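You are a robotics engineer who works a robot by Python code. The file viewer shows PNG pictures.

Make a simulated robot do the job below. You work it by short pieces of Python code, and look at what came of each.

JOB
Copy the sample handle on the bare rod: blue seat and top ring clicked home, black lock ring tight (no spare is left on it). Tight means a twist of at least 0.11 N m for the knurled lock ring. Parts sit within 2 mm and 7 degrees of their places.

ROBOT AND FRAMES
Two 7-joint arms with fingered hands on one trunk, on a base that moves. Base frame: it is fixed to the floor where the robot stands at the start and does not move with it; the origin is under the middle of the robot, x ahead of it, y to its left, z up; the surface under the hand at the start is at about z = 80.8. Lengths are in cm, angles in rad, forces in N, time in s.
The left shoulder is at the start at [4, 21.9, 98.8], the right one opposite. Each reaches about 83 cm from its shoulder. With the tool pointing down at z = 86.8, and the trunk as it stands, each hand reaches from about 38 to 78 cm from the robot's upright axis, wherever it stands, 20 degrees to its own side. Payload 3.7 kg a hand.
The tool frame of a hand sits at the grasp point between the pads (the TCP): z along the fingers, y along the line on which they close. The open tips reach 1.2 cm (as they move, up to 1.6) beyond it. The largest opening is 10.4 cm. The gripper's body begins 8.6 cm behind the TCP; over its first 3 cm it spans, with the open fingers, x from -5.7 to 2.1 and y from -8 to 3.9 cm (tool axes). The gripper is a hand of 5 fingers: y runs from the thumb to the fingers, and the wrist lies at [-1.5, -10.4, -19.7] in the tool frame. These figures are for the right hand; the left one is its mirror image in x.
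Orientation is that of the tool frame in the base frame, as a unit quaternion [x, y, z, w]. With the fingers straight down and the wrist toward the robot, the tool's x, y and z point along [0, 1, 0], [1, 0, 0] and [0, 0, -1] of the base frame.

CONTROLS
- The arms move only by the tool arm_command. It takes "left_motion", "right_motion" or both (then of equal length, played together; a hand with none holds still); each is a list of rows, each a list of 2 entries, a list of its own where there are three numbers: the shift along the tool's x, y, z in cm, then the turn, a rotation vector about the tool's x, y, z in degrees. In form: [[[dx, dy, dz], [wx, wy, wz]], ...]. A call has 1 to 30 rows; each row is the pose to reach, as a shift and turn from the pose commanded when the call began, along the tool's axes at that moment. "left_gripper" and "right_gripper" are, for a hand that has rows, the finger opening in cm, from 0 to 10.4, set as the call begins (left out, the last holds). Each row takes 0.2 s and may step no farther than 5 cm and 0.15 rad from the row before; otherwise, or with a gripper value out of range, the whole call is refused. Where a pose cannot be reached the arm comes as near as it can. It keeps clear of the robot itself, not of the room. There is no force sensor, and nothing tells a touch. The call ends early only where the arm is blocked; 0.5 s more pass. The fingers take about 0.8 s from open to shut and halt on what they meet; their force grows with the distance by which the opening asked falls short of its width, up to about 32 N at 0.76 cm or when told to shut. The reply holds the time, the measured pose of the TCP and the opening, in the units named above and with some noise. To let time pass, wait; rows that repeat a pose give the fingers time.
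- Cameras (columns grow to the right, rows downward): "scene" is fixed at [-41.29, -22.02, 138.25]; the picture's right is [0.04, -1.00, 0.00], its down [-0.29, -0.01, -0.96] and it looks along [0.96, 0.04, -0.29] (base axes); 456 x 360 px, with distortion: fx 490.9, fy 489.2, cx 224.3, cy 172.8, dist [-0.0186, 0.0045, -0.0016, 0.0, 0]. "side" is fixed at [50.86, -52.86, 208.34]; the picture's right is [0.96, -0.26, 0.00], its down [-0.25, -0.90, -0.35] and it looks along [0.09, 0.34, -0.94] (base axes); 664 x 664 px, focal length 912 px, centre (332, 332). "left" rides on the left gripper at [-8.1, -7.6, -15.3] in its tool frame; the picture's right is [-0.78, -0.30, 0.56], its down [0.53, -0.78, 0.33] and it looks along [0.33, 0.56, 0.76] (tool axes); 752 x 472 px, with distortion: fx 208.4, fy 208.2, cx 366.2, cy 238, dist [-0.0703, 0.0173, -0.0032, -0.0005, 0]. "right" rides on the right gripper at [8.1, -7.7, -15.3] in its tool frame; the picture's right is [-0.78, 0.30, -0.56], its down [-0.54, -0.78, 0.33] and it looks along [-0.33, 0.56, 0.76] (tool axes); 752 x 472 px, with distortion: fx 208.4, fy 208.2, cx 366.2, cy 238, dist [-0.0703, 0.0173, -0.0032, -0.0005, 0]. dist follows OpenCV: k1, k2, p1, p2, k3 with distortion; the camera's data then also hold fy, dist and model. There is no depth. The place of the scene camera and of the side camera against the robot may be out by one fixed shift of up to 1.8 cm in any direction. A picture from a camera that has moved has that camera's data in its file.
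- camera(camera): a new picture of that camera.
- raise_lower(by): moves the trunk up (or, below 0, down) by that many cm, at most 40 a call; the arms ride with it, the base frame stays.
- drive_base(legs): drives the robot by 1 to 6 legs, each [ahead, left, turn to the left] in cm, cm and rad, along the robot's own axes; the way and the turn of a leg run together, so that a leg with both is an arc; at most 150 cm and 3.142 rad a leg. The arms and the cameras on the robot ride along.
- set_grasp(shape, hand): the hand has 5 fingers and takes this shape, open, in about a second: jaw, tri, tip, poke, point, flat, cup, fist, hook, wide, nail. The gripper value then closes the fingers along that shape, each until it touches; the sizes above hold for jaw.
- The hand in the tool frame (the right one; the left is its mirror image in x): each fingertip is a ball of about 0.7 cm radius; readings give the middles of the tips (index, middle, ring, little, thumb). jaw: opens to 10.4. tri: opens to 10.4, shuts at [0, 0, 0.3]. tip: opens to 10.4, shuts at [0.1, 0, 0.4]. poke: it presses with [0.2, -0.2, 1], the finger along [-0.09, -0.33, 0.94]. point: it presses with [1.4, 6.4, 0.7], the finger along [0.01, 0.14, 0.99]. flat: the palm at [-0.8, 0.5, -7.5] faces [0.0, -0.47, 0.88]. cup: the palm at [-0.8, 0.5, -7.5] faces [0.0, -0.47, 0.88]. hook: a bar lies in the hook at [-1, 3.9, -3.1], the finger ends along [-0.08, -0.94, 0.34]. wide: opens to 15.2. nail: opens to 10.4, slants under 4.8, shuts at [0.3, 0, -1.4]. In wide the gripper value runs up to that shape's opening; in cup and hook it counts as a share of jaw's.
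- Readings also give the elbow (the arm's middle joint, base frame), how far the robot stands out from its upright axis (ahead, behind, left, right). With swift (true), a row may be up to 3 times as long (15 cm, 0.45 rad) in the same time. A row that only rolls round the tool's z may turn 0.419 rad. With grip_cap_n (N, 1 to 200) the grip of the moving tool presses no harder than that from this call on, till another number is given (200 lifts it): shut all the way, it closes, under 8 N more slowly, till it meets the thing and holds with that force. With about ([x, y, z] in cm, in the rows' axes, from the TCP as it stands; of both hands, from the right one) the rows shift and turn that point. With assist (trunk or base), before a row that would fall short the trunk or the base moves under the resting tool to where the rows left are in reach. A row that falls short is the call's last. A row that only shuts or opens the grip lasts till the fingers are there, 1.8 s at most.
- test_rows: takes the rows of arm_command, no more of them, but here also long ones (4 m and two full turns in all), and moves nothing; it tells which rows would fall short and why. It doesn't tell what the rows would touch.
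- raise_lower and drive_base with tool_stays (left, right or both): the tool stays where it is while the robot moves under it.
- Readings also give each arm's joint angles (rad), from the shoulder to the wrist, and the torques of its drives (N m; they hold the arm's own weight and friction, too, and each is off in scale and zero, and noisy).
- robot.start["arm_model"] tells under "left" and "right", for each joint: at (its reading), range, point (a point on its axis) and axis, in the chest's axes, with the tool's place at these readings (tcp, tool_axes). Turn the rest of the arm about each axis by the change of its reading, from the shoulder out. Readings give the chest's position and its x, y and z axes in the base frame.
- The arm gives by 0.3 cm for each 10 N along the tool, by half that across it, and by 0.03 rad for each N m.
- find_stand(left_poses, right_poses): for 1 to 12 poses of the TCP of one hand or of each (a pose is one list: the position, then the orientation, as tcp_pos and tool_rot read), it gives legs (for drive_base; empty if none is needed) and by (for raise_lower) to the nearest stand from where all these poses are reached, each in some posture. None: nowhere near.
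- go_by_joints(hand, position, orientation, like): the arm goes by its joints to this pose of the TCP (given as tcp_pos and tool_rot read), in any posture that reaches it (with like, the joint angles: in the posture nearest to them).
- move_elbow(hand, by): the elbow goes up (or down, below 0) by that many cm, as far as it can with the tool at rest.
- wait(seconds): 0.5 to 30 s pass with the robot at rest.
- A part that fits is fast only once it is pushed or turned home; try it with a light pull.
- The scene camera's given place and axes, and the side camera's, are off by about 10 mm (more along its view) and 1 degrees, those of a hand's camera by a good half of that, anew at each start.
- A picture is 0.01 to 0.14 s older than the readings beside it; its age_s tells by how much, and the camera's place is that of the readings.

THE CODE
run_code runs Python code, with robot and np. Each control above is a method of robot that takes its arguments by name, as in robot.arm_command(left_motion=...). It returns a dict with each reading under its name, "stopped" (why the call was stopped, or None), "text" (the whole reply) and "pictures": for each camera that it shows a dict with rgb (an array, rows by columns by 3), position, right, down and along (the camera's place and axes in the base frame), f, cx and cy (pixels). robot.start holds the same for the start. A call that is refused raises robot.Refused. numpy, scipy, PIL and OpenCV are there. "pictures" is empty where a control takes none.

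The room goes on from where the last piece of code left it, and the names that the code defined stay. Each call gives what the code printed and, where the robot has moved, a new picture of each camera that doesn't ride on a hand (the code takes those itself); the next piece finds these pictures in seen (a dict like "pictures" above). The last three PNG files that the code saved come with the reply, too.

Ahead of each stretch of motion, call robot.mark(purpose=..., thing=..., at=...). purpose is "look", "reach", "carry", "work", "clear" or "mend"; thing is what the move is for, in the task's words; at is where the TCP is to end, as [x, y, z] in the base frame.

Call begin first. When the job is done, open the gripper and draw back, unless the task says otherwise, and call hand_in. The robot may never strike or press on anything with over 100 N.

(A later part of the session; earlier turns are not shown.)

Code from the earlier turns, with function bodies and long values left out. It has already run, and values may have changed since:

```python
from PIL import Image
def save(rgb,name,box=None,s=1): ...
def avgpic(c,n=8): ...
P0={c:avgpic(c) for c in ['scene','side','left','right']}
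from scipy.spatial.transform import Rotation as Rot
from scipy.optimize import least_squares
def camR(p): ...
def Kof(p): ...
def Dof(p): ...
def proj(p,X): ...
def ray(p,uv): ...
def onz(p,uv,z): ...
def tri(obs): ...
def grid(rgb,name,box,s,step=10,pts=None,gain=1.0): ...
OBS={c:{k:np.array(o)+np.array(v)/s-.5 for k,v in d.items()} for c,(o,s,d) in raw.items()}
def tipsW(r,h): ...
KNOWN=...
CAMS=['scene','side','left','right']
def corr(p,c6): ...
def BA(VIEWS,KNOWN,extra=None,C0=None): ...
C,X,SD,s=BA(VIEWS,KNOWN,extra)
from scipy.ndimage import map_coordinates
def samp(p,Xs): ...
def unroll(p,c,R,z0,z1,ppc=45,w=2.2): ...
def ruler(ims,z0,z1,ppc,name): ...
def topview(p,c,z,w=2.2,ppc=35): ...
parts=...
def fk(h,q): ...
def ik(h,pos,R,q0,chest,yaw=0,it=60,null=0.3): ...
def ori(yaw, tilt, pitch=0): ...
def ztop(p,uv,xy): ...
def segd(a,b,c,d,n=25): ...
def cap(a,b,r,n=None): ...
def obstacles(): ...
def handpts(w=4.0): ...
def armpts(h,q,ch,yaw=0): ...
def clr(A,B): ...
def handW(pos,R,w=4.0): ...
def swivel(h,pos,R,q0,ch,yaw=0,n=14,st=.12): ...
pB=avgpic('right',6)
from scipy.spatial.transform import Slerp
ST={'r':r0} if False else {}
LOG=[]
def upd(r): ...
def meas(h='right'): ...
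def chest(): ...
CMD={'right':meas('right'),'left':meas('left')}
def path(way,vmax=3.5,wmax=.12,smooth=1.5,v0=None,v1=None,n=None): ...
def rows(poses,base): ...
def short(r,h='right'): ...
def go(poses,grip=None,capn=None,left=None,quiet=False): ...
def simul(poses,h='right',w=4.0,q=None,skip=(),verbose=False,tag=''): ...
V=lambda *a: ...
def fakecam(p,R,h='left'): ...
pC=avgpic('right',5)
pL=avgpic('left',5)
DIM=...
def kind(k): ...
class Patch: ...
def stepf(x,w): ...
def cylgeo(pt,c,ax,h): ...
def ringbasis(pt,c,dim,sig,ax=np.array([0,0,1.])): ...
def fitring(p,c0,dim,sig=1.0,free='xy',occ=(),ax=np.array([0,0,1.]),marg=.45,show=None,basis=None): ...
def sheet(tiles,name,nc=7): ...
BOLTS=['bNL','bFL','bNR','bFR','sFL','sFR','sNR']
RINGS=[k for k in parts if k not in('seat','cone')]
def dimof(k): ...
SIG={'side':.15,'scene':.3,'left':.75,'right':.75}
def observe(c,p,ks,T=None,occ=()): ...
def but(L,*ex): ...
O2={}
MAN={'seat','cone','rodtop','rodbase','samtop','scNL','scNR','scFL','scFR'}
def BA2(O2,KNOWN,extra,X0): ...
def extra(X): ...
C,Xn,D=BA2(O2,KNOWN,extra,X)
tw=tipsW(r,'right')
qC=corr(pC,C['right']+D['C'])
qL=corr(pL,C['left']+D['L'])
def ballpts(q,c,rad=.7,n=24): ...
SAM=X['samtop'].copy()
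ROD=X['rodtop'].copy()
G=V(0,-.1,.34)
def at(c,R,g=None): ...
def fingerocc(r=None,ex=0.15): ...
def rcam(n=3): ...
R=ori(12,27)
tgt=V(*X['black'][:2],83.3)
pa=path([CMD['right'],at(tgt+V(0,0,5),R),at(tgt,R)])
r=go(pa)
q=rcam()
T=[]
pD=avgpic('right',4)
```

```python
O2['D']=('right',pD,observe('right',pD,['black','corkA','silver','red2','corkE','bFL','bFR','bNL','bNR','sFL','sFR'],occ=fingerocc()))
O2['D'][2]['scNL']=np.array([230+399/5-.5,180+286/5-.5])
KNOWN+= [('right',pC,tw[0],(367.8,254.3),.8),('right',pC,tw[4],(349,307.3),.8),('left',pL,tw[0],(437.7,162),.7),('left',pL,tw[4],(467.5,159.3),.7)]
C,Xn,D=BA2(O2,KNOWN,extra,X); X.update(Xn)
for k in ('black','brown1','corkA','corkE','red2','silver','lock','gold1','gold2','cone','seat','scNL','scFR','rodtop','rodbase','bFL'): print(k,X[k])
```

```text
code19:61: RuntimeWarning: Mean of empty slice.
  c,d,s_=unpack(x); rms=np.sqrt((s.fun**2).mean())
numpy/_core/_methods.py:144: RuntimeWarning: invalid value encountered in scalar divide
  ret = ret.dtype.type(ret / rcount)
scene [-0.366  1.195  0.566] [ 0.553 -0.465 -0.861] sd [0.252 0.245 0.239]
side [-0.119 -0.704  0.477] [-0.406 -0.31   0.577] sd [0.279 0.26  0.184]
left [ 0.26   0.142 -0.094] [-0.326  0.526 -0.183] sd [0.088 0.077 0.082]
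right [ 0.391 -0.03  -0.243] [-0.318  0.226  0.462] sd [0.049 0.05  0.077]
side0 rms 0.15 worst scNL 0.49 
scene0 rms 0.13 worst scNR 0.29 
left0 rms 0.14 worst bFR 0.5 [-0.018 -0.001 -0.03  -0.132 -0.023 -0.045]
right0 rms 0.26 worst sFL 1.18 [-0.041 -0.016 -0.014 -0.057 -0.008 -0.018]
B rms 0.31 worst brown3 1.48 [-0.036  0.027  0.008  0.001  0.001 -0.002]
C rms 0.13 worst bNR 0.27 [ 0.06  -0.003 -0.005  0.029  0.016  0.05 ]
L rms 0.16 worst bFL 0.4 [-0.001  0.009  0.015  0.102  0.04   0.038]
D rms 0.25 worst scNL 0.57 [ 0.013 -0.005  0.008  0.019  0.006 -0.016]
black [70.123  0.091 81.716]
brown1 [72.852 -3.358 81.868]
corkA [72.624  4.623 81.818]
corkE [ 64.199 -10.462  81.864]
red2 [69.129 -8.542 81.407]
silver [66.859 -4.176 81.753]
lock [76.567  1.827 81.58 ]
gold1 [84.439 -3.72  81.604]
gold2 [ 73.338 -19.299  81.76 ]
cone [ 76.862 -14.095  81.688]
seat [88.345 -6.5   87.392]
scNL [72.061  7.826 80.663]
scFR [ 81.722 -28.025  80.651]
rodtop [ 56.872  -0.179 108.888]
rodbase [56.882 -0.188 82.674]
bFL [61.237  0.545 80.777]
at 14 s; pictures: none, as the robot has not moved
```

```python
def tipmid(r=None): return tipsW(r or ST['r'],'right')[[0,4]].mean(0)
def rel(d,R=None): 
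    p,R0=CMD['right']; return (p+np.array(d,float),R0 if R is None else R)
q=rcam(); cc=fitring(q,X['black'],dimof('black'),.7,'xy',occ=fingerocc())[0]; print(cc)
d=V(cc[0],cc[1],81.42)-tipmid()
r=go([rel(d*[1,1,.45]),rel(d*[1,1,.85]),rel(d)])
print(tipsW(r,'right')[[0,4]])
pE=avgpic('right',3)
r=go([rel([0,0,0])],grip=0,capn=8)
print(tipsW(r,'right')[[0,4]])
pF=avgpic('right',3)
a=grid(pE['rgb'],'a.png',(310,230,410,330),7,gain=1.5); b=grid(pF['rgb'],'b.png',(310,230,410,330),7,gain=1.5)
pl_=avgpic('left',3); grid(pl_['rgb'],'c.png',(420,170,520,260),9,gain=1.5)
```

```text
[70.126  0.12  81.716]
t 15.2 stop None tcp [70.24 -0.19 81.95] err [-0.195 -0.219  0.208] rot [-0.13  0.18  0.07] w 4.33 elbow [49.77, -37.05, 109.49] chest z 112.59
   q [1.487, 0.449, -1.895, 1.599, -2.244, 0.559, -1.614] tq [14.21, -1.65, 5.16, 0.98, -0.16, -0.49, -0.15] tips [-0.01, 2.69, 0.4] [0.05, -2.93, 0.27]
[[72.833  0.54  81.579]
 [67.339 -0.64  81.742]]
t 16.5 stop None tcp [70.19 -0.15 81.99] err [-0.245 -0.179  0.248] rot [ 0.2   0.23 -0.01] w 2.82 elbow [49.86, -36.84, 109.31] chest z 112.59
   q [1.489, 0.447, -1.897, 1.599, -2.239, 0.559, -1.616] tq [14.42, -0.88, 5.19, 0.34, -0.38, -0.28, -0.11] tips [-0.02, 2.03, 0.3] [0.13, -2.27, 0.39]
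[[72.15   0.388 81.708]
 [67.908 -0.334 81.71 ]]
at 17 s; pictures: scene, side, a.png, b.png, c.png
```

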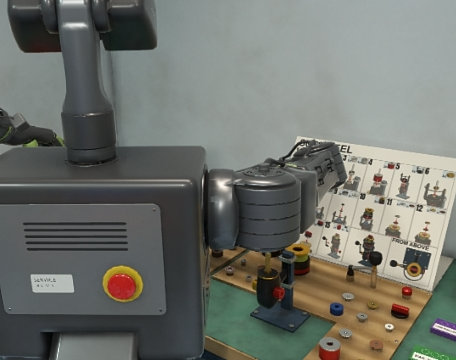

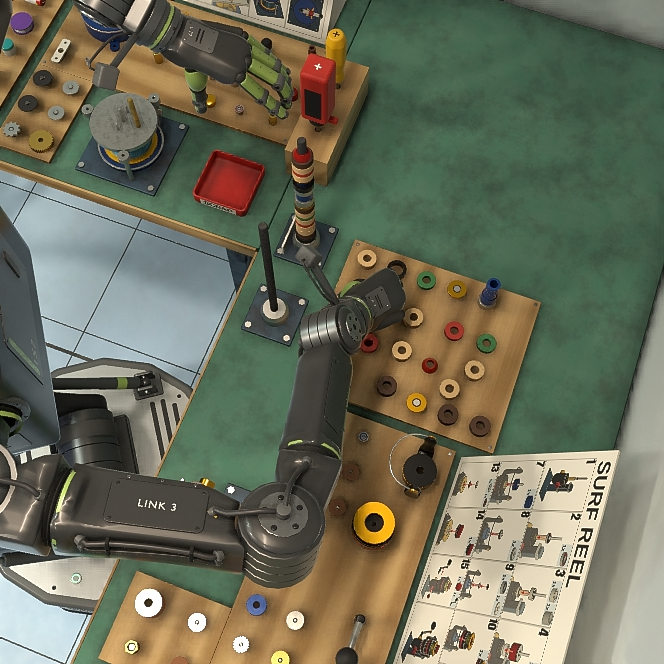

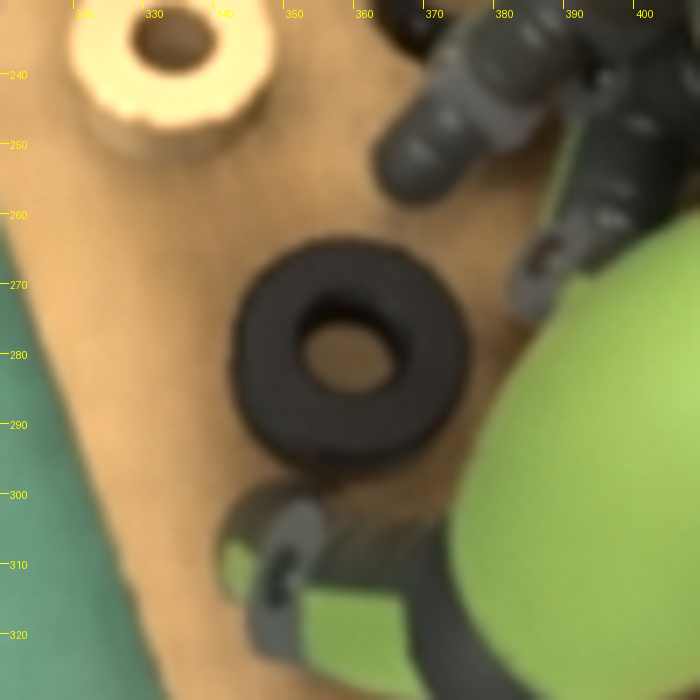

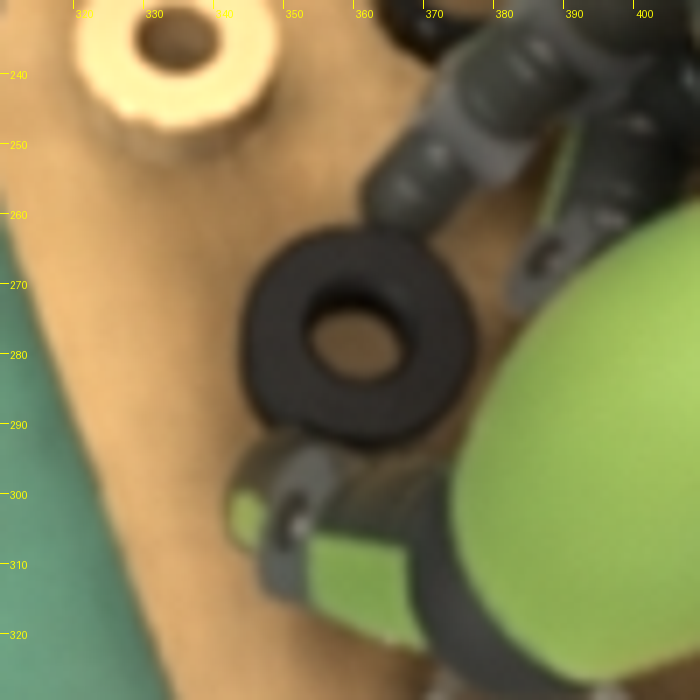

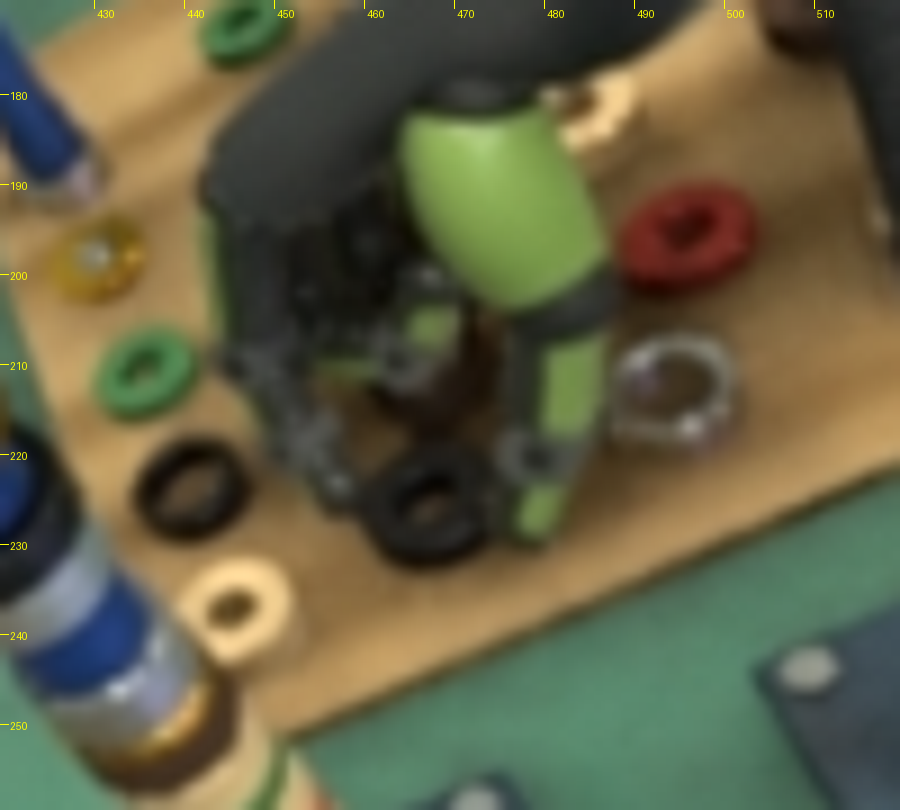

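```python
qC=corr(pC,C['right']+D['C']); qL=corr(pL,C['left']+D['L'])
rC=[l for l in LOG if abs(l['clock']-12.4)<.05][0]; pc_,Rc_=np.array(rC['right_tcp_pos']),Rot.from_quat(rC['right_tool_rot']).as_matrix()
Xd,e=tri([(qC,(387.9,267)),(qL,(446.4,140.8))]); print('DIP axle',Rc_.T@(Xd-pc_),e,'height over tips',Xd[2]-tw[[0,4],2].mean())
# lowest silhouette of the curled fingers, taken in planes x_tool=const
for uv in ((447.5,144.3),(436,146.4),(455,137.5),(461,133.5)):
    d=ray(qL,uv)[0]; o=Rc_.T@(qL['position']-pc_); dt=Rc_.T@d
    print(uv,[ (np.round(o+dt*(x-o[0])/dt[0],2).tolist(), round(float((pc_+Rc_@(o+dt*(x-o[0])/dt[0]))[2]-tw[[0,4],2].mean()),2)) for x in (-.9,-1.6,-2.6)])
for nm,p in (('E',pE),('F',pF)):
    q=corr(p,C['right']); T=[]
    for k in ('black','corkA'):
        print(nm,k,fitring(q,X[k],dimof(k),.7,'xyd',occ=fingerocc(),show=T))
q=corr(pl_,C['left']+D['L']); t2=tipsW(ST['r'],'right')
grid(pl_['rgb'],'a.png',(435,190,505,245),14,pts=np.r_[ballpts(q,t2[0]),ballpts(q,t2[4]),proj(q,X['brown1']),proj(q,X['black'])],gain=2.2)
```

```text
DIP axle [-0.435  0.638 -2.945] [array([-0.1, -0.8]), array([ 0.4, -0. ])] height over tips 2.7113799407028125
(447.5, 144.3) [([-0.9, 0.93, -2.27], 1.9), ([-1.6, 1.42, -2.14], 1.46), ([-2.6, 2.12, -1.96], 0.84)]
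(436, 146.4) [([-0.9, 3.34, -2.23], 1.86), ([-1.6, 3.88, -2.1], 1.42), ([-2.6, 4.65, -1.92], 0.8)]
(455, 137.5) [([-0.9, -0.65, -3.15], 2.68), ([-1.6, -0.19, -3.04], 2.26), ([-2.6, 0.46, -2.88], 1.67)]
(461, 133.5) [([-0.9, -1.79, -3.58], 3.07), ([-1.6, -1.36, -3.48], 2.66), ([-2.6, -0.74, -3.33], 2.07)]
E black (array([70.131,  0.248, 81.716]), array([1.596, 0.639, 0.827]), 0.7, np.float64(3.603301611568567))
E corkA (array([72.697,  4.823, 81.818]), array([1.451, 0.628, 1.381]), 0.7, np.float64(5.972646441830569))
F black (array([70.316,  0.299, 81.716]), array([1.598, 0.629, 0.808]), 0.7, np.float64(3.4965516678745505))
F corkA (array([72.695,  4.828, 81.818]), array([1.457, 0.628, 1.842]), 0.7, np.float64(6.358333944509675))
at 17 s; pictures: a.png
```

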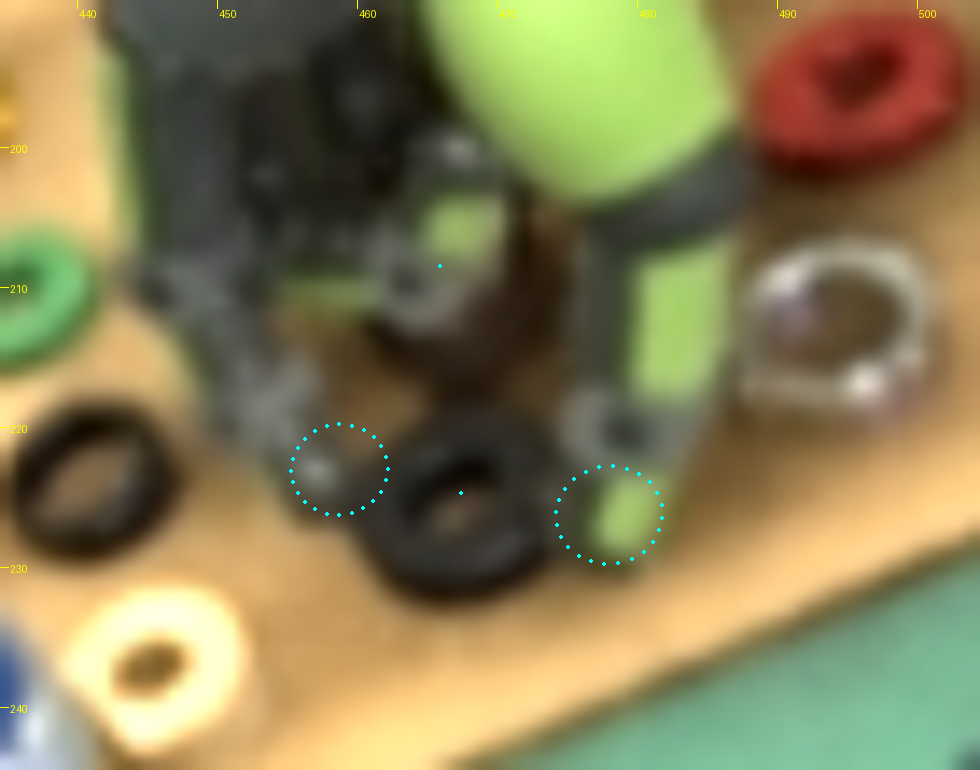

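```python
import warnings; warnings.filterwarnings('ignore')
def pnp(c,p,o,sp=.3,sr=.004):
    ks=list(o); Xa=np.array([X[k] for k in ks]); U=np.array([o[k] for k in ks])
    s=least_squares(lambda d:np.r_[((proj(corr(p,C[c]+d),Xa)-U)/.2).ravel(),d[:3]/sp,d[3:]/sr],np.zeros(6),loss='soft_l1',f_scale=2,x_scale='jac')
    q=corr(p,C[c]+s.x); q0=corr(p,C[c])
    return q,q['position']-q0['position'],np.degrees(Rot.from_matrix(camR(q).T@camR(q0)).as_rotvec()),np.sqrt((s.fun[:-6]**2).mean())*.2
for nm,p in (('D',pD),('E',pE),('F',pF)):
    o=observe('right',p,['corkA','red2','corkE','bFL','bFR','sFL','sFR'],occ=fingerocc())
    q,dp,dr,rms=pnp('right',p,o); print(nm,p['position'],dp,dr,rms)
    q,dp,dr,rms=pnp('right',p,o,sr=.0003); print('   shift only',dp,dr,rms)
for l in LOG:
    p,R_,_,_=fk('right',l['right_joint angles']); ca=np.array(l['chest axes']).T
    print(l['clock'],l['right_tcp_pos'],ca@p+l['chest position']-np.array(l['right_tcp_pos']),l['chest position'],l['chest axes'][2],l['left_tcp_pos'],l['robot x, y, heading'])
```

```text
D [ 62.46  -1.3  100.9 ] [ 0.021  0.057 -0.042] [-0.221  0.062  0.154] 0.1769303853920144
   shift only [-0.002 -0.023 -0.051] [-0.004  0.001  0.019] 0.2798520048854513
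E [62.77 -1.27 99.26] [-0.123 -0.223 -0.03 ] [ 0.21  -0.374  0.144] 0.6326500337017105
   shift only [-0.004 -0.139 -0.001] [ 0.002 -0.002  0.007] 0.7470016335992151
F [62.75 -1.24 99.31] [-0.086 -0.012 -0.12 ] [-0.448 -0.32   0.005] 0.5159639873970437
   shift only [ 0.024 -0.17  -0.1  ] [-0.004 -0.002  0.003] 0.5939410046558619
9.1 [72.41, -23.74, 114.27] [-0.356 -0.076  0.182] [16.63, -2.95, 112.58] [0.0012, 0.0007, 1.0] [52.92, 23.16, 105.94] [16.94, -2.91, 0.003]
12.4 [70.58, -3.98, 96.09] [-0.183 -0.14   0.035] [16.68, -2.93, 112.63] [0.0016, 0.0009, 1.0] [58.38, 19.05, 105.95] [16.94, -2.91, 0.003]
14.2 [70.08, -0.05, 83.57] [-0.176 -0.132  0.163] [16.78, -2.87, 112.49] [0.0019, 0.0012, 1.0] [58.41, 19.09, 105.92] [16.94, -2.91, 0.003]
15.2 [70.24, -0.19, 81.95] [-0.118 -0.001  0.351] [16.67, -2.95, 112.59] [0.0013, 0.0009, 1.0] [58.37, 19.08, 105.94] [16.94, -2.91, 0.003]
16.5 [70.19, -0.15, 81.99] [-0.154  0.031  0.319] [16.65, -2.95, 112.59] [0.0011, 0.0009, 1.0] [58.37, 19.08, 105.93] [16.94, -2.91, 0.003]
at 17 s; pictures: none, as the robot has not moved
```

```python
SAM=X['samtop'].copy(); ROD=X['rodtop'].copy(); OB=obstacles()
Rrod=ori(-5,27)
p0,R0=CMD['right']
def carry(p0,R0,end,lift=3.0):
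    pe,Re=end; mid=Slerp([0,1],Rot.from_matrix([R0,Re]))
    u=p0-pe; u[2]=0; L=np.linalg.norm(u); u/=L
    return path([(p0,R0),(p0+[0,0,lift],R0),(pe+u*min(7.5,L*.75)+[0,0,-3.5],mid(.75).as_matrix()),(pe+u*3.5+[0,0,1.6],mid(.95).as_matrix()),(pe+[0,0,1.3],Re),(pe,Re)],smooth=1.0)
pa=carry(p0,R0,at(V(ROD[0]-.15,ROD[1]-.1,110.6),Rrod))
qs=simul(pa,w=3,verbose=True)
qs=simul(path([pa[-1],at(V(ROD[0],ROD[1],84),Rrod)]),q=qs,w=3)
```

```text
[70.432  0.028 82.771] (4.7, 'spindle') (2.9, 'rod') 0.65 0.0 [ 49.839 -36.664 110.007]
[70.334  0.025 84.698] (5.4, 'spindle') (2.8, 'rod') 0.67 0.0 [ 49.804 -36.965 111.279]
[69.698  0.003 87.464] (6.4, 'spindle') (2.1, 'rod') 0.69 0.0 [ 49.577 -37.577 112.771]
[68.826 -0.027 90.689] (6.0, 'rod') (1.2, 'rod') 0.72 0.0 [ 49.252 -38.162 114.558]
[67.953 -0.057 93.914] (5.7, 'rod') (1.9, 'rod') 0.69 0.0 [ 48.879 -38.569 116.399]
[67.08  -0.087 97.14 ] (6.4, 'rod') (4.0, 'rod') 0.65 0.0 [ 48.443 -38.825 118.272]
[ 66.208  -0.117 100.365] (7.9, 'rod') (4.4, 'rod') 0.61 0.0 [ 47.937 -38.946 120.154]
[ 65.335  -0.148 103.591] (10.0, 'rod') (3.5, 'rod') 0.59 0.0 [ 47.356 -38.947 122.026]
[ 64.403  -0.18  106.786] (12.2, 'spindle') (3.0, 'rod') 0.58 0.0 [ 46.696 -38.851 123.864]
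[ 62.617  -0.241 109.554] (12.9, 'spindle') (2.2, 'rod') 0.55 0.0 [ 45.866 -38.863 125.624]
[ 60.491  -0.315 111.97 ] (13.6, 'spindle') (2.1, 'rod') 0.51 0.0 [ 44.949 -38.842 127.302]
[ 58.134  -0.396 112.266] (14.0, 'spindle') (2.2, 'rod') 0.44 0.0 [ 44.362 -39.022 128.08 ]
[ 57.011  -0.435 111.554] (14.0, 'spindle') (2.1, 'rod') 0.39 0.0 [ 44.281 -39.091 128.141]
[ 56.808  -0.442 110.903] (13.9, 'spindle') (1.7, 'rod') 0.38 0.0 [ 44.396 -39.114 127.942]
 sim: rows 14 arm (4.7, 'spindle') hand (1.2, 'rod') margin 0.38 err 0.0 elbow [ 44.396 -39.114 127.942] q [ 2.14  0.53 -1.6   2.14 -1.75  1.24 -1.16]
 sim: rows 11 arm (3.9, 'spindle') hand (0.7, 'rod') margin 0.19 err 0.0 elbow [ 49.996 -36.559 112.176] q [ 1.58  0.43 -2.02  2.19 -2.68  1.16 -0.75]
at 17 s; pictures: none, as the robot has not moved
```

```python
def carry(p0,R0,end,lift=3.0,side=0):
    pe,Re=end; mid=Slerp([0,1],Rot.from_matrix([R0,Re])); m=lambda t:mid(t).as_matrix()
    u=p0-pe; u[2]=0; L=np.linalg.norm(u); u/=L
    l1=min(L,max(13.,L*.62)); w1=pe+u*l1; w1[2]=97+max(0,pe[2]-111)*.5; w1[1]-=side
    return path([(p0,R0),(p0+[0,0,lift],R0),(w1,m(.15)),(pe+u*min(8.5,L*.8)+[0,0,-3.5],m(.7)),(pe+u*4+[0,0,1.8],m(.95)),(pe+[0,0,1.5],Re),(pe,Re)],smooth=1.1)
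pa=carry(p0,R0,at(V(ROD[0]-.15,ROD[1]-.1,110.6),Rrod))
qs=simul(pa,w=3)
robot.mark(purpose='carry',thing='black butt ring',at=[56.9,-0.3,83.9])
r=go(pa)
pR=avgpic('right',4); pL2=avgpic('left',4)
grid(pR['rgb'],'a.png',(310,230,410,330),9,gain=1.5); grid(pL2['rgb'],'b.png',(440,20,550,130),9,gain=1.4)
print(tipsW(r,'right')[[0,4]])
```

```text
sim: rows 14 arm (4.7, 'spindle') hand (1.7, 'rod') margin 0.38 err 0.0 elbow [ 43.724 -39.056 128.997] q [ 2.19  0.53 -1.65  2.14 -1.74  1.2  -1.15]
t 19.8 stop None tcp [ 56.65  -0.53 111.02] err [-0.158 -0.088  0.117] rot [0.02 0.15 0.2 ] w 2.51 elbow [43.74, -39.15, 129.39] chest z 112.72
   q [2.194, 0.534, -1.646, 2.15, -1.73, 1.196, -1.148] tq [10.98, -0.24, 5.12, -2.51, -0.81, -0.27, 0.0] tips [0.03, 2.03, 0.44] [0.06, -2.21, 0.28]
[[ 58.691  -0.474 110.636]
 [ 54.462  -0.165 110.804]]
at 20 s; pictures: scene, side, a.png, b.png
```

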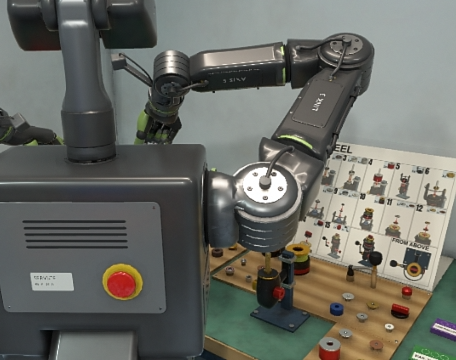

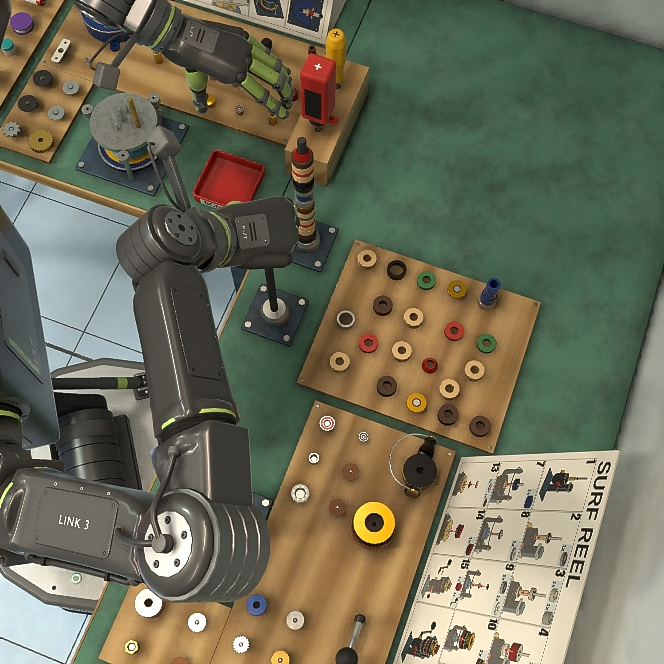

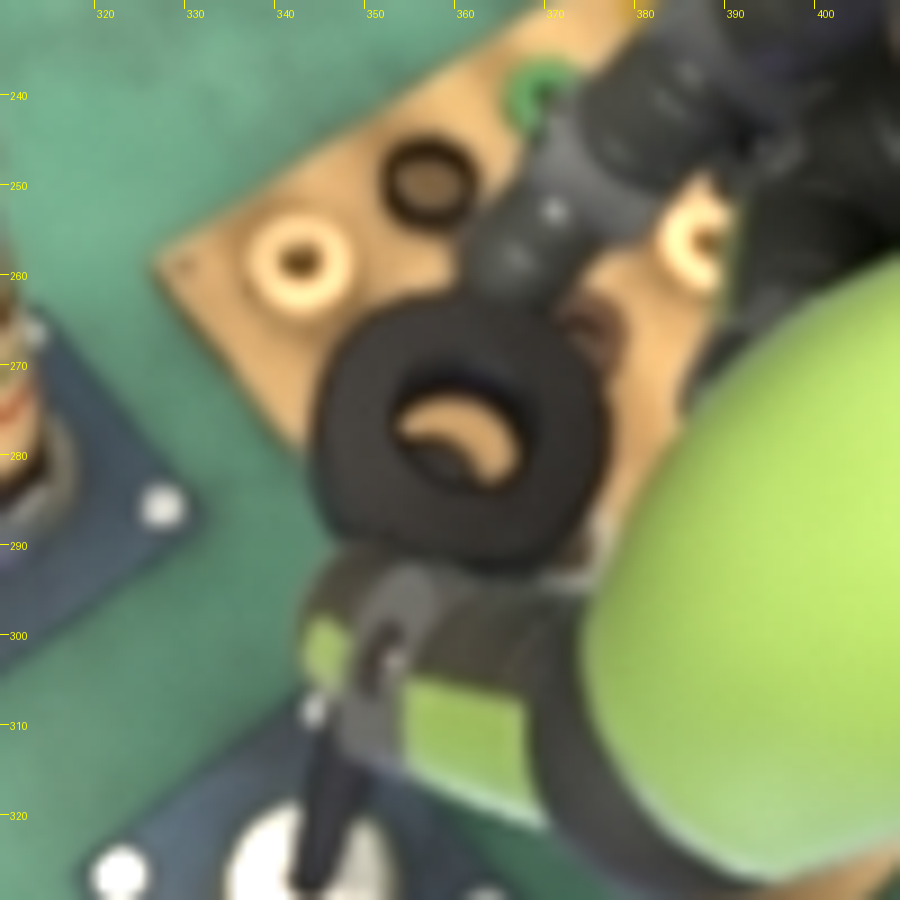

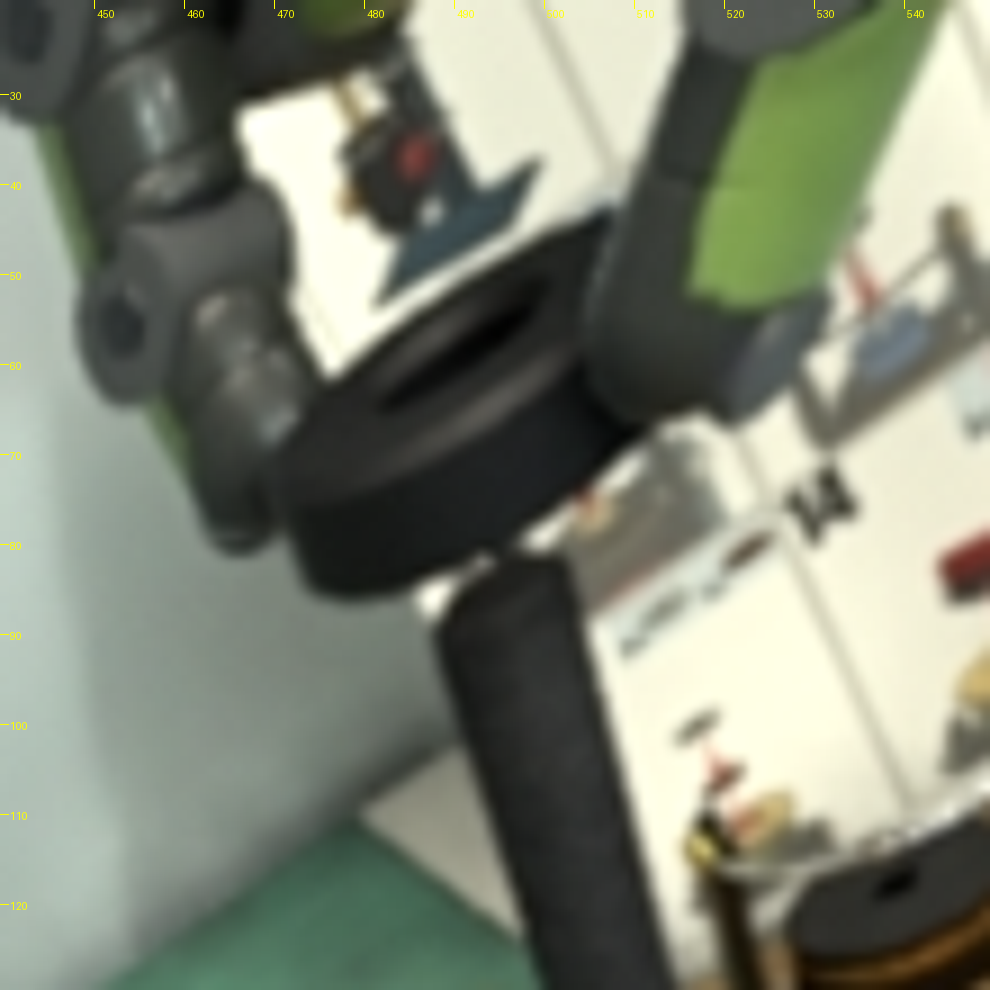

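```python
RR=.56
def axv(t): 
    a=np.array([t[0],t[1],1.]); return a/np.linalg.norm(a)
def frame(a):
    e1=np.cross([0,1.,0],a); e1/=np.linalg.norm(e1); return e1,np.cross(a,e1)
def circ(c,a,Rr,th):
    e1,e2=frame(a); return c+Rr*(np.cos(th)[:,None]*e1+np.sin(th)[:,None]*e2)
def hidden(o,Pn,occ):
    d=Pn-o; L=np.linalg.norm(d,axis=1); d=d/L[:,None]; hid=np.zeros(len(Pn),bool)
    for a,b,r in occ:
        for t in np.linspace(0,1,max(2,int(np.linalg.norm(b-a)/.25))):
            v=a+(b-a)*t-o; s=d@v; hid|=(v@v-s*s<r*r)&(s<L+1.2)
    return hid
def ringhide(o,Pn,c,a,Ro,Ri,h,m=.06):
    d=Pn-o; dz=d@a; oz=(o-c)@a
    def rad(z): 
        Q=o+d*((z-oz)/dz)[:,None]-c; return np.linalg.norm(Q-np.outer(Q@a,a),axis=1)
    rs=np.array([rad(z) for z in np.linspace(0,-h,5)])
    return ~((rs.max(0)<Ri-m)|(rs.min(0)>Ro+m))
def curves(o,c,a,dim,dr,rodtop,sel=None,occ=(),shape=None,rodz=(84,)):
    Ro,Ri,h=dim; Ro=Ro+dr[0]; Ri=Ri+dr[1]; e1,e2=frame(a); th=np.arange(72)*2*np.pi/72; Z=np.array([0,0,1.]); out={}
    def addc(n,cc,aa,Rr,t): out[n]=(circ(cc,aa,Rr,t),circ(cc,aa,Rr,t+.01))
    def addl(n,cc,aa,Rr,zs):
        v=o-cc; v=v-aa*(v@aa); Dd=np.linalg.norm(v); v/=Dd; w=np.cross(aa,v); k=Rr/Dd
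        Pn=np.concatenate([cc+Rr*(k*v+s*np.sqrt(1-k*k)*w)+np.outer(zs,aa) for s in(1,-1)]); out[n]=(Pn,Pn+.02*aa)
    v=o-c; az=np.arctan2(v@e2,v@e1); half=np.linspace(-1.35,1.35,30)
    Rt=Ro if shape is None else shape+dr[0]
    if shape is None or shape>Ri+.2: addc('top',c,a,Rt,th)
    addc('hole',c,a,Ri,th[::2]); addc('bot',c-h*a,a,Ro,az+half*(1 if shape is None else 1.5))
    if h>.6 and shape is None: addl('wall',c,a,Ro,-h*np.linspace(.2,.8,5))
    el=np.arctan2(v@a,np.linalg.norm(v-a*(v@a))); k=h/np.tan(el)/(2*Ri)
    if k<.8 or (sel and 'holeb' in sel): addc('holeb',c-h*a,a,Ri,az+np.pi+np.linspace(-1,1,14)*.75*np.arccos(min(k,.8)))
    if rodtop is not None:
        addl('rod',rodtop,Z,RR+dr[2],-np.r_[np.linspace(.2,4,20),np.linspace(4.5,rodtop[2]-rodz[0],25)])
        v=o-rodtop; addc('rodtop',rodtop-[0,0,.04],Z,RR+dr[2]-.04,np.arctan2(v[1],v[0])+np.pi+np.linspace(-1.3,1.3,18))
    if sel is None:
        sel={}
        for n,(Pn,_) in out.items():
            hid=hidden(o,Pn,occ)
            if n.startswith('rod'): hid|=ringhide(o,Pn,c,a,Ro,Ri,h)
            sel[n]=~hid
    return {n:(out[n][0][sel[n]],out[n][1][sel[n]]) for n in sel if sel[n].any()},sel
def findedge(im,uv,nrm,rng):
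    ts=np.arange(-rng-1,rng+1.01,.25); tan=np.c_[-nrm[:,1],nrm[:,0]]; pr=0
    for k in(-.6,0,.6):
        Q=uv[:,None]+ts[None,:,None]*nrm[:,None]+k*tan[:,None]
        pr=pr+np.stack([map_coordinates(im[i],[Q[...,1],Q[...,0]],order=3,prefilter=False,mode='nearest') for i in range(3)],2)/3
    g=np.linalg.norm(pr[:,4:]-pr[:,:-4],axis=2); t=ts[2:-2]
    pk=np.zeros_like(g,bool); pk[:,1:-1]=(g[:,1:-1]>=g[:,:-2])&(g[:,1:-1]>g[:,2:])
    sc=np.where(pk,np.sqrt(g)*np.exp(-.5*(t/(rng*.7))**2),0); i=np.clip(sc.argmax(1),1,len(t)-2); j=np.arange(len(uv))
    y0,y1,y2=g[j,i-1],g[j,i],g[j,i+1]; off=t[i]+.25*np.clip(.5*(y0-y2)/(y0-2*y1+y2-1e-9),-1,1)
    return off,np.where(sc.max(1)>0,np.clip((y1-1.5)/12,0,1),0)
from scipy.ndimage import spline_filter
def edgefit(pics,c0,dim,rodtop,occ,name=None,a0=(0,0),tiltsd=.1,shape=None,rodz=(84,),ranges=(3,2,1.2,1.2),zsd=.5,boxr=48):
    ims=[[spline_filter(np.asarray(p['rgb'],float)[...,i],3) for i in range(3)] for p in pics]; n=len(pics)
    x=np.r_[c0,a0,np.zeros(9*n)]
    def cam(x,i): return corr(pics[i],x[5+9*i:11+9*i])
    for rng in ranges:
        E=[]
        for i in range(n):
            q=cam(x,i); cv,sel=curves(q['position'],x[:3],axv(x[3:5]),dim,x[11+9*i:14+9*i],rodtop,None,occ,shape,rodz)
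            A=proj(q,np.concatenate([v[0] for v in cv.values()])); B=proj(q,np.concatenate([v[1] for v in cv.values()]))
            t=B-A; t/=np.linalg.norm(t,axis=1,keepdims=True); nr=np.c_[-t[:,1],t[:,0]]
            off,w=findedge(ims[i],A,nr,rng); w=w*((A>2).all(1)&(A[:,0]<749)&(A[:,1]<469)); E.append((sel,A+off[:,None]*nr,nr,w))
        def f(x):
            r=[]
            for i in range(n):
                q=cam(x,i); sel,U,nr,w=E[i]; cv,_=curves(q['position'],x[:3],axv(x[3:5]),dim,x[11+9*i:14+9*i],rodtop,sel,(),shape,rodz)
                r.append(((proj(q,np.concatenate([v[0] for v in cv.values()]))-U)*nr).sum(1)*np.sqrt(w)/.35)
            pr=[(x[:3]-c0)/[.6,.6,zsd],(x[3:5]-a0)/tiltsd]
            for i in range(n): pr+=[x[5+9*i:8+9*i]/.07,x[8+9*i:11+9*i]/.0015,x[11+9*i:14+9*i]/.02]
            r=np.concatenate(r); sc=max(1,rng/1.5); r=np.sign(r)*sc*np.sqrt(np.log1p((r/sc)**2))
            return np.r_[r,np.concatenate(pr)]
        s=least_squares(f,x,x_scale=np.r_[[.1]*3,.03,.03,np.tile([.07]*3+[.0015]*3+[.02]*3,n)],max_nfev=15); x=s.x
    sd=np.sqrt(np.diag(np.linalg.inv(s.jac.T@s.jac)))
    if name:
        tl=[]
        for i in range(n):
            q=cam(x,i); sel,U,nr,w=E[i]; cv,_=curves(q['position'],x[:3],axv(x[3:5]),dim,x[11+9*i:14+9*i],rodtop,sel,(),shape,rodz)
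            A=proj(q,np.concatenate([v[0] for v in cv.values()])); u=proj(q,x[:3]-[0,0,dim[2]/2+.3])[0].astype(int); b=int(boxr*.7)
            tl.append(np.asarray(grid(pics[i]['rgb'],'_t.png',(u[0]-b,u[1]-b,u[0]+b,u[1]+b),600/(2*b),step=0,pts=A,gain=1.4)))
        Image.fromarray(np.concatenate([t[:598,:598] for t in tl],1)).save(name)
        import os; os.remove('_t.png')
    return x,sd
qR_=corr(pR,C['right']); qL_=corr(pL2,C['left']+D['L'])
c0=tri([(qR_,(360.3,276.8)),(qL_,(490.3,57.3))]); print(c0)
x,sd=edgefit([qR_,qL_],c0[0],(1.6,.63,1.0),ROD,fingerocc(ex=.08),'a.png')
print(x[:5],sd[:5]); print(x[5:].reshape(2,9)); print('offset',x[:3]-ROD)
```

```text
(array([ 56.647,  -0.176, 111.022]), [array([-0.1, -0.6]), array([ 0.8, -0.2])])
[ 56.706  -0.307 110.954  -0.016   0.064] [0.014 0.017 0.014 0.008 0.006]
[[ 0.056 -0.036 -0.062  0.    -0.001  0.    -0.045 -0.011  0.007]
 [ 0.072 -0.003 -0.073 -0.001  0.002 -0.002  0.006  0.024  0.014]]
offset [-0.166 -0.127  2.066]
at 20 s; pictures: a.png
```

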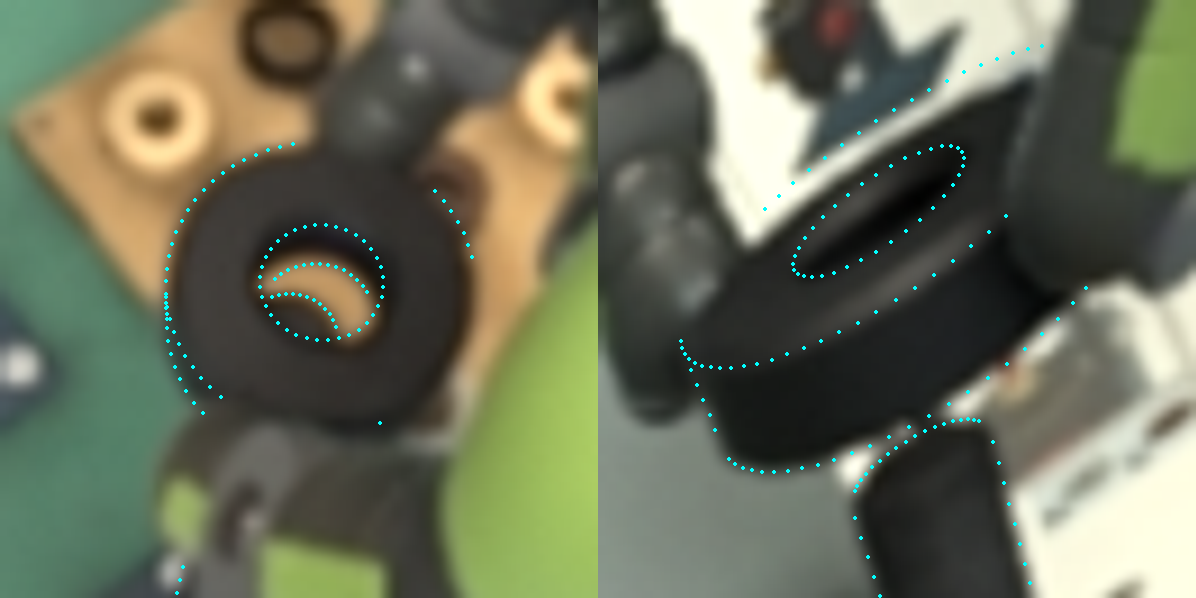

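```python
def curves(o,c,a,dim,dr,rodtop,sel=None,occ=(),shape=None,rodz=(84,)):
    Ro,Ri,h=dim; Ro=Ro+dr[0]; Ri=Ri+dr[1]; e1,e2=frame(a); th=np.arange(72)*2*np.pi/72; Z=np.array([0,0,1.]); out={}; sh=shape or {}
    def addc(n,cc,aa,Rr,t): out[n]=(circ(cc,aa,Rr,t),circ(cc,aa,Rr,t+.01))
    def addl(n,cc,aa,Rr,zs):
        v=o-cc; v=v-aa*(v@aa); Dd=np.linalg.norm(v); v/=Dd; w=np.cross(aa,v); k=Rr/Dd
        Pn=np.concatenate([cc+Rr*(k*v+s*np.sqrt(1-k*k)*w)+np.outer(zs,aa) for s in(1,-1)]); out[n]=(Pn,Pn+.02*aa)
    v=o-c; az=np.arctan2(v@e2,v@e1); half=np.linspace(-1.35,1.35,30)
    steep=(o-c)[2]/np.linalg.norm(o-c)>.7
    bev=sh.get('bev',0)
    if not sh.get('cone'):
        if steep: addc('top',c-bev*a,a,Ro,th if not bev else az+np.pi+np.linspace(-1.7,1.7,40))
        else: addc('top',c,a,Ro-bev,th if not bev else az+np.pi+np.linspace(-1.2,1.2,30))
    addc('hole',c,a,Ri,th[::2]); addc('bot',c-h*a,a,Ro,az+half*(1.6 if sh.get('cone') else 1))
    if h>.6 and not sh.get('cone') and not steep: addl('wall',c,a,Ro,-h*np.linspace(.25,.8,6))
    hb=h-sh.get('lead',0); k=hb*.45/(2*Ri)
    if steep and k<.8 and hb>.4 and not sh.get('noholeb'): addc('holeb',c-hb*a,a,Ri,az+np.pi+np.linspace(-1,1,14)*.75*np.arccos(min(k,.8)))
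    if rodtop is not None:
        addl('rod',rodtop,Z,RR+dr[2],-np.r_[np.linspace(.2,4,20),np.linspace(4.5,rodtop[2]-rodz[0],25)])
        v=o-rodtop; addc('rodtop',rodtop,Z,RR+dr[2]-.05,np.arctan2(v[1],v[0])+np.pi+np.linspace(-1.3,1.3,18))
    if sel is None:
        sel={}
        for n,(Pn,_) in out.items():
            hid=hidden(o,Pn,occ)
            if n.startswith('rod'): hid|=ringhide(o,Pn,c,a,Ro+.05,Ri,hb)
            sel[n]=~hid
    return {n:(out[n][0][sel[n]],out[n][1][sel[n]]) for n in sel if sel[n].any()},sel
_grid=grid
def grid(rgb,name,box,s,step=10,pts=None,gain=1.0):
    if gain!=1: rgb=255*(np.clip(np.asarray(rgb,float),0,255)/255)**(1/gain)
    return _grid(rgb,name,box,s,step,pts,1.0)
for lead in (0,.3):
    x,sd=edgefit([qR_,qL_],c0[0],(1.6,.62,1.05),ROD,fingerocc(ex=.08),'a.png' if lead else 'b.png',shape=dict(bev=.15,lead=lead),boxr=40)
    print(x[:5],sd[:5]); print(x[5:].reshape(2,9)); print('offset',x[:3]-ROD)
```

```text
[ 56.744  -0.369 110.948   0.024  -0.007] [0.014 0.017 0.013 0.007 0.006]
[[ 0.069  0.01  -0.02   0.    -0.    -0.    -0.024  0.033 -0.006]
 [ 0.068 -0.041 -0.06  -0.001  0.002 -0.002 -0.011  0.045  0.014]]
offset [-0.128 -0.19   2.059]
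[ 56.705  -0.348 110.96    0.03   -0.006] [0.014 0.016 0.013 0.007 0.006]
[[ 0.055 -0.016 -0.023  0.    -0.001  0.    -0.012 -0.022  0.001]
 [ 0.072 -0.04  -0.059 -0.001  0.002 -0.002 -0.007  0.039  0.014]]
offset [-0.167 -0.168  2.071]
at 20 s; pictures: b.png, a.png
```

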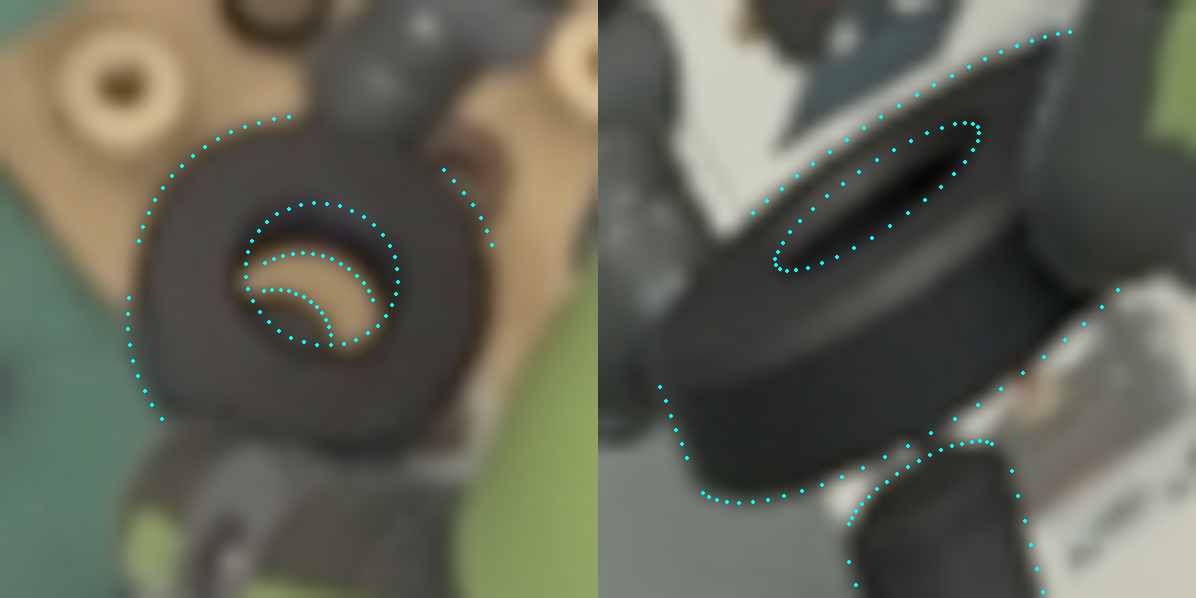

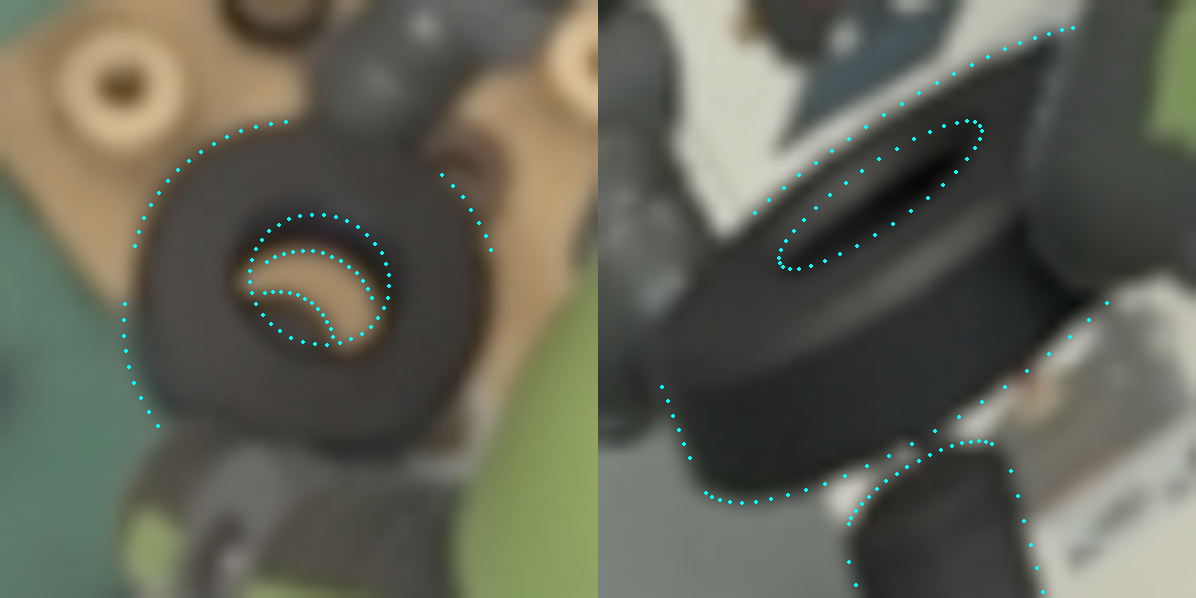

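```python
def ringtool(x,r=None):
    p,R=meas(); return R.T@(x[:3]-p)
DL=D['L'].copy()
def look(dim,rt,shape=None,name='a.png',**kw):
    p,R=meas(); pr=avgpic('right',3); pl=avgpic('left',3)
    x,sd=edgefit([corr(pr,C['right']),corr(pl,C['left']+DL)],p+R@rt,dim,ROD,fingerocc(ex=.08),name,shape=shape,boxr=40,**kw)
    print('ring off',np.round(x[:2]-ROD[:2],3),'gap %.2f'%(x[2]-dim[2]-ROD[2]),'tilt',np.round(np.degrees(x[3:5]),1),'in tool',ringtool(x),'sd',np.round(sd[:2],3),'cam',np.round(x[5:8],2),np.round(x[14:17],2))
    ST['pics']=(pr,pl)
    return x
rt=ringtool(x); print(rt)
d=V(.14,.18,-.65)
r=go([rel(d*[1,1,.6]),rel(d)])
x=look((1.6,.64,1.05),rt,dict(bev=.15,lead=.1))
```

```text
[0.139 0.039 0.138]
t 20.5 stop None tcp [ 56.85  -0.38 110.34] err [-0.098 -0.118  0.087] rot [0.02 0.11 0.36] w 2.51 elbow [43.87, -39.4, 128.96] chest z 112.72
   q [2.18, 0.527, -1.655, 2.155, -1.752, 1.19, -1.134] tq [11.0, -0.56, 5.26, -2.43, -0.82, -0.25, -0.01] tips [0.03, 2.03, 0.44] [0.06, -2.21, 0.28]
ring off [-0.003  0.005] gap 0.28 tilt [ 0.6 -0.3] in tool [0.13  0.002 0.2  ] sd [0.016 0.015] cam [-0.01  0.03 -0.03] [ 0.07 -0.04 -0.08]
at 21 s; pictures: scene, side, a.png
```

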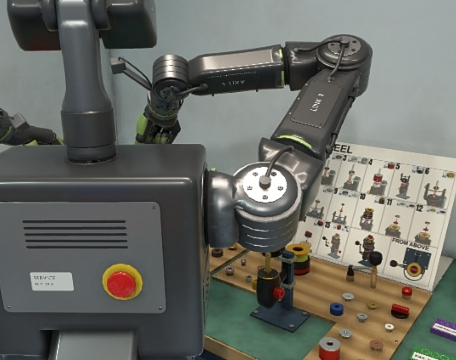

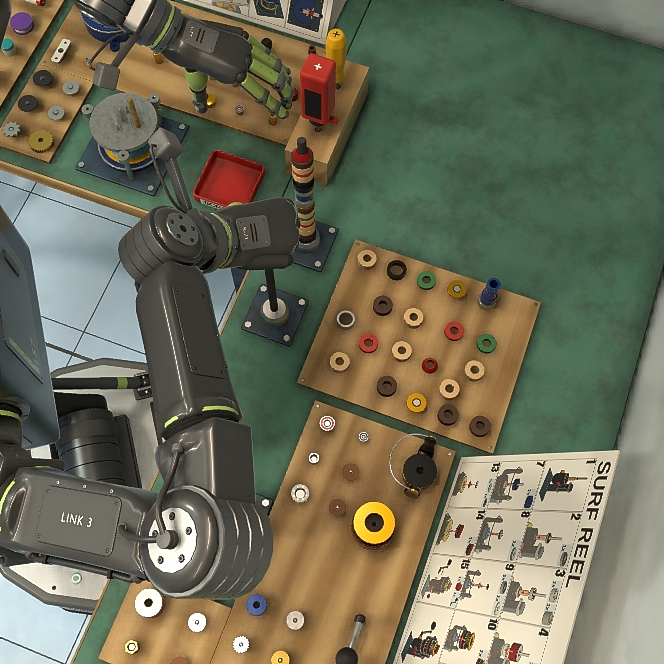

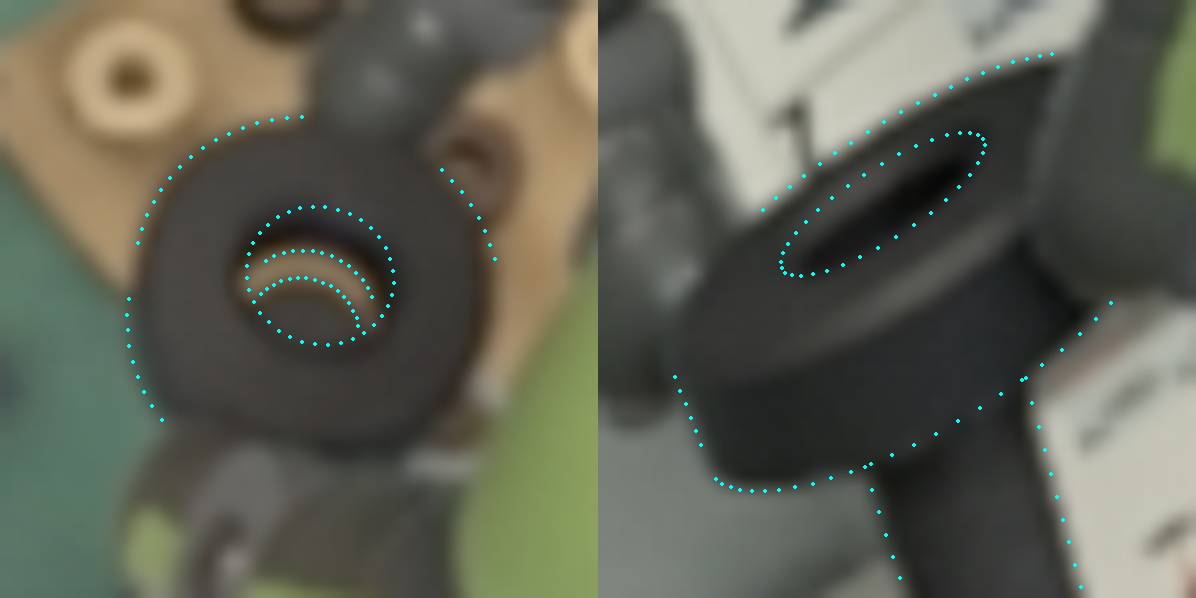

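```python
rt=ringtool(x)
r=go([rel([0,0,-z]) for z in (.25,.5,.8)])
x=look((1.6,.64,1.05),rt,dict(bev=.15,lead=.1,noholeb=1))
```

```text
t 21.4 stop None tcp [ 56.77  -0.28 109.63] err [-0.178 -0.018  0.177] rot [0.02 0.15 0.2 ] w 2.5 elbow [44.06, -39.04, 128.64] chest z 112.72
   q [2.168, 0.525, -1.665, 2.166, -1.777, 1.187, -1.119] tq [10.99, -1.04, 5.12, -2.05, -0.82, -0.31, 0.04] tips [0.03, 2.03, 0.44] [0.06, -2.21, 0.28]
ring off [ 0.023 -0.002] gap -0.51 tilt [1.  0.9] in tool [0.004 0.116 0.233] sd [0.024 0.026] cam [ 0.01  0.03 -0.04] [ 0.09  0.01 -0.08]
at 21 s; pictures: scene, side, a.png
```

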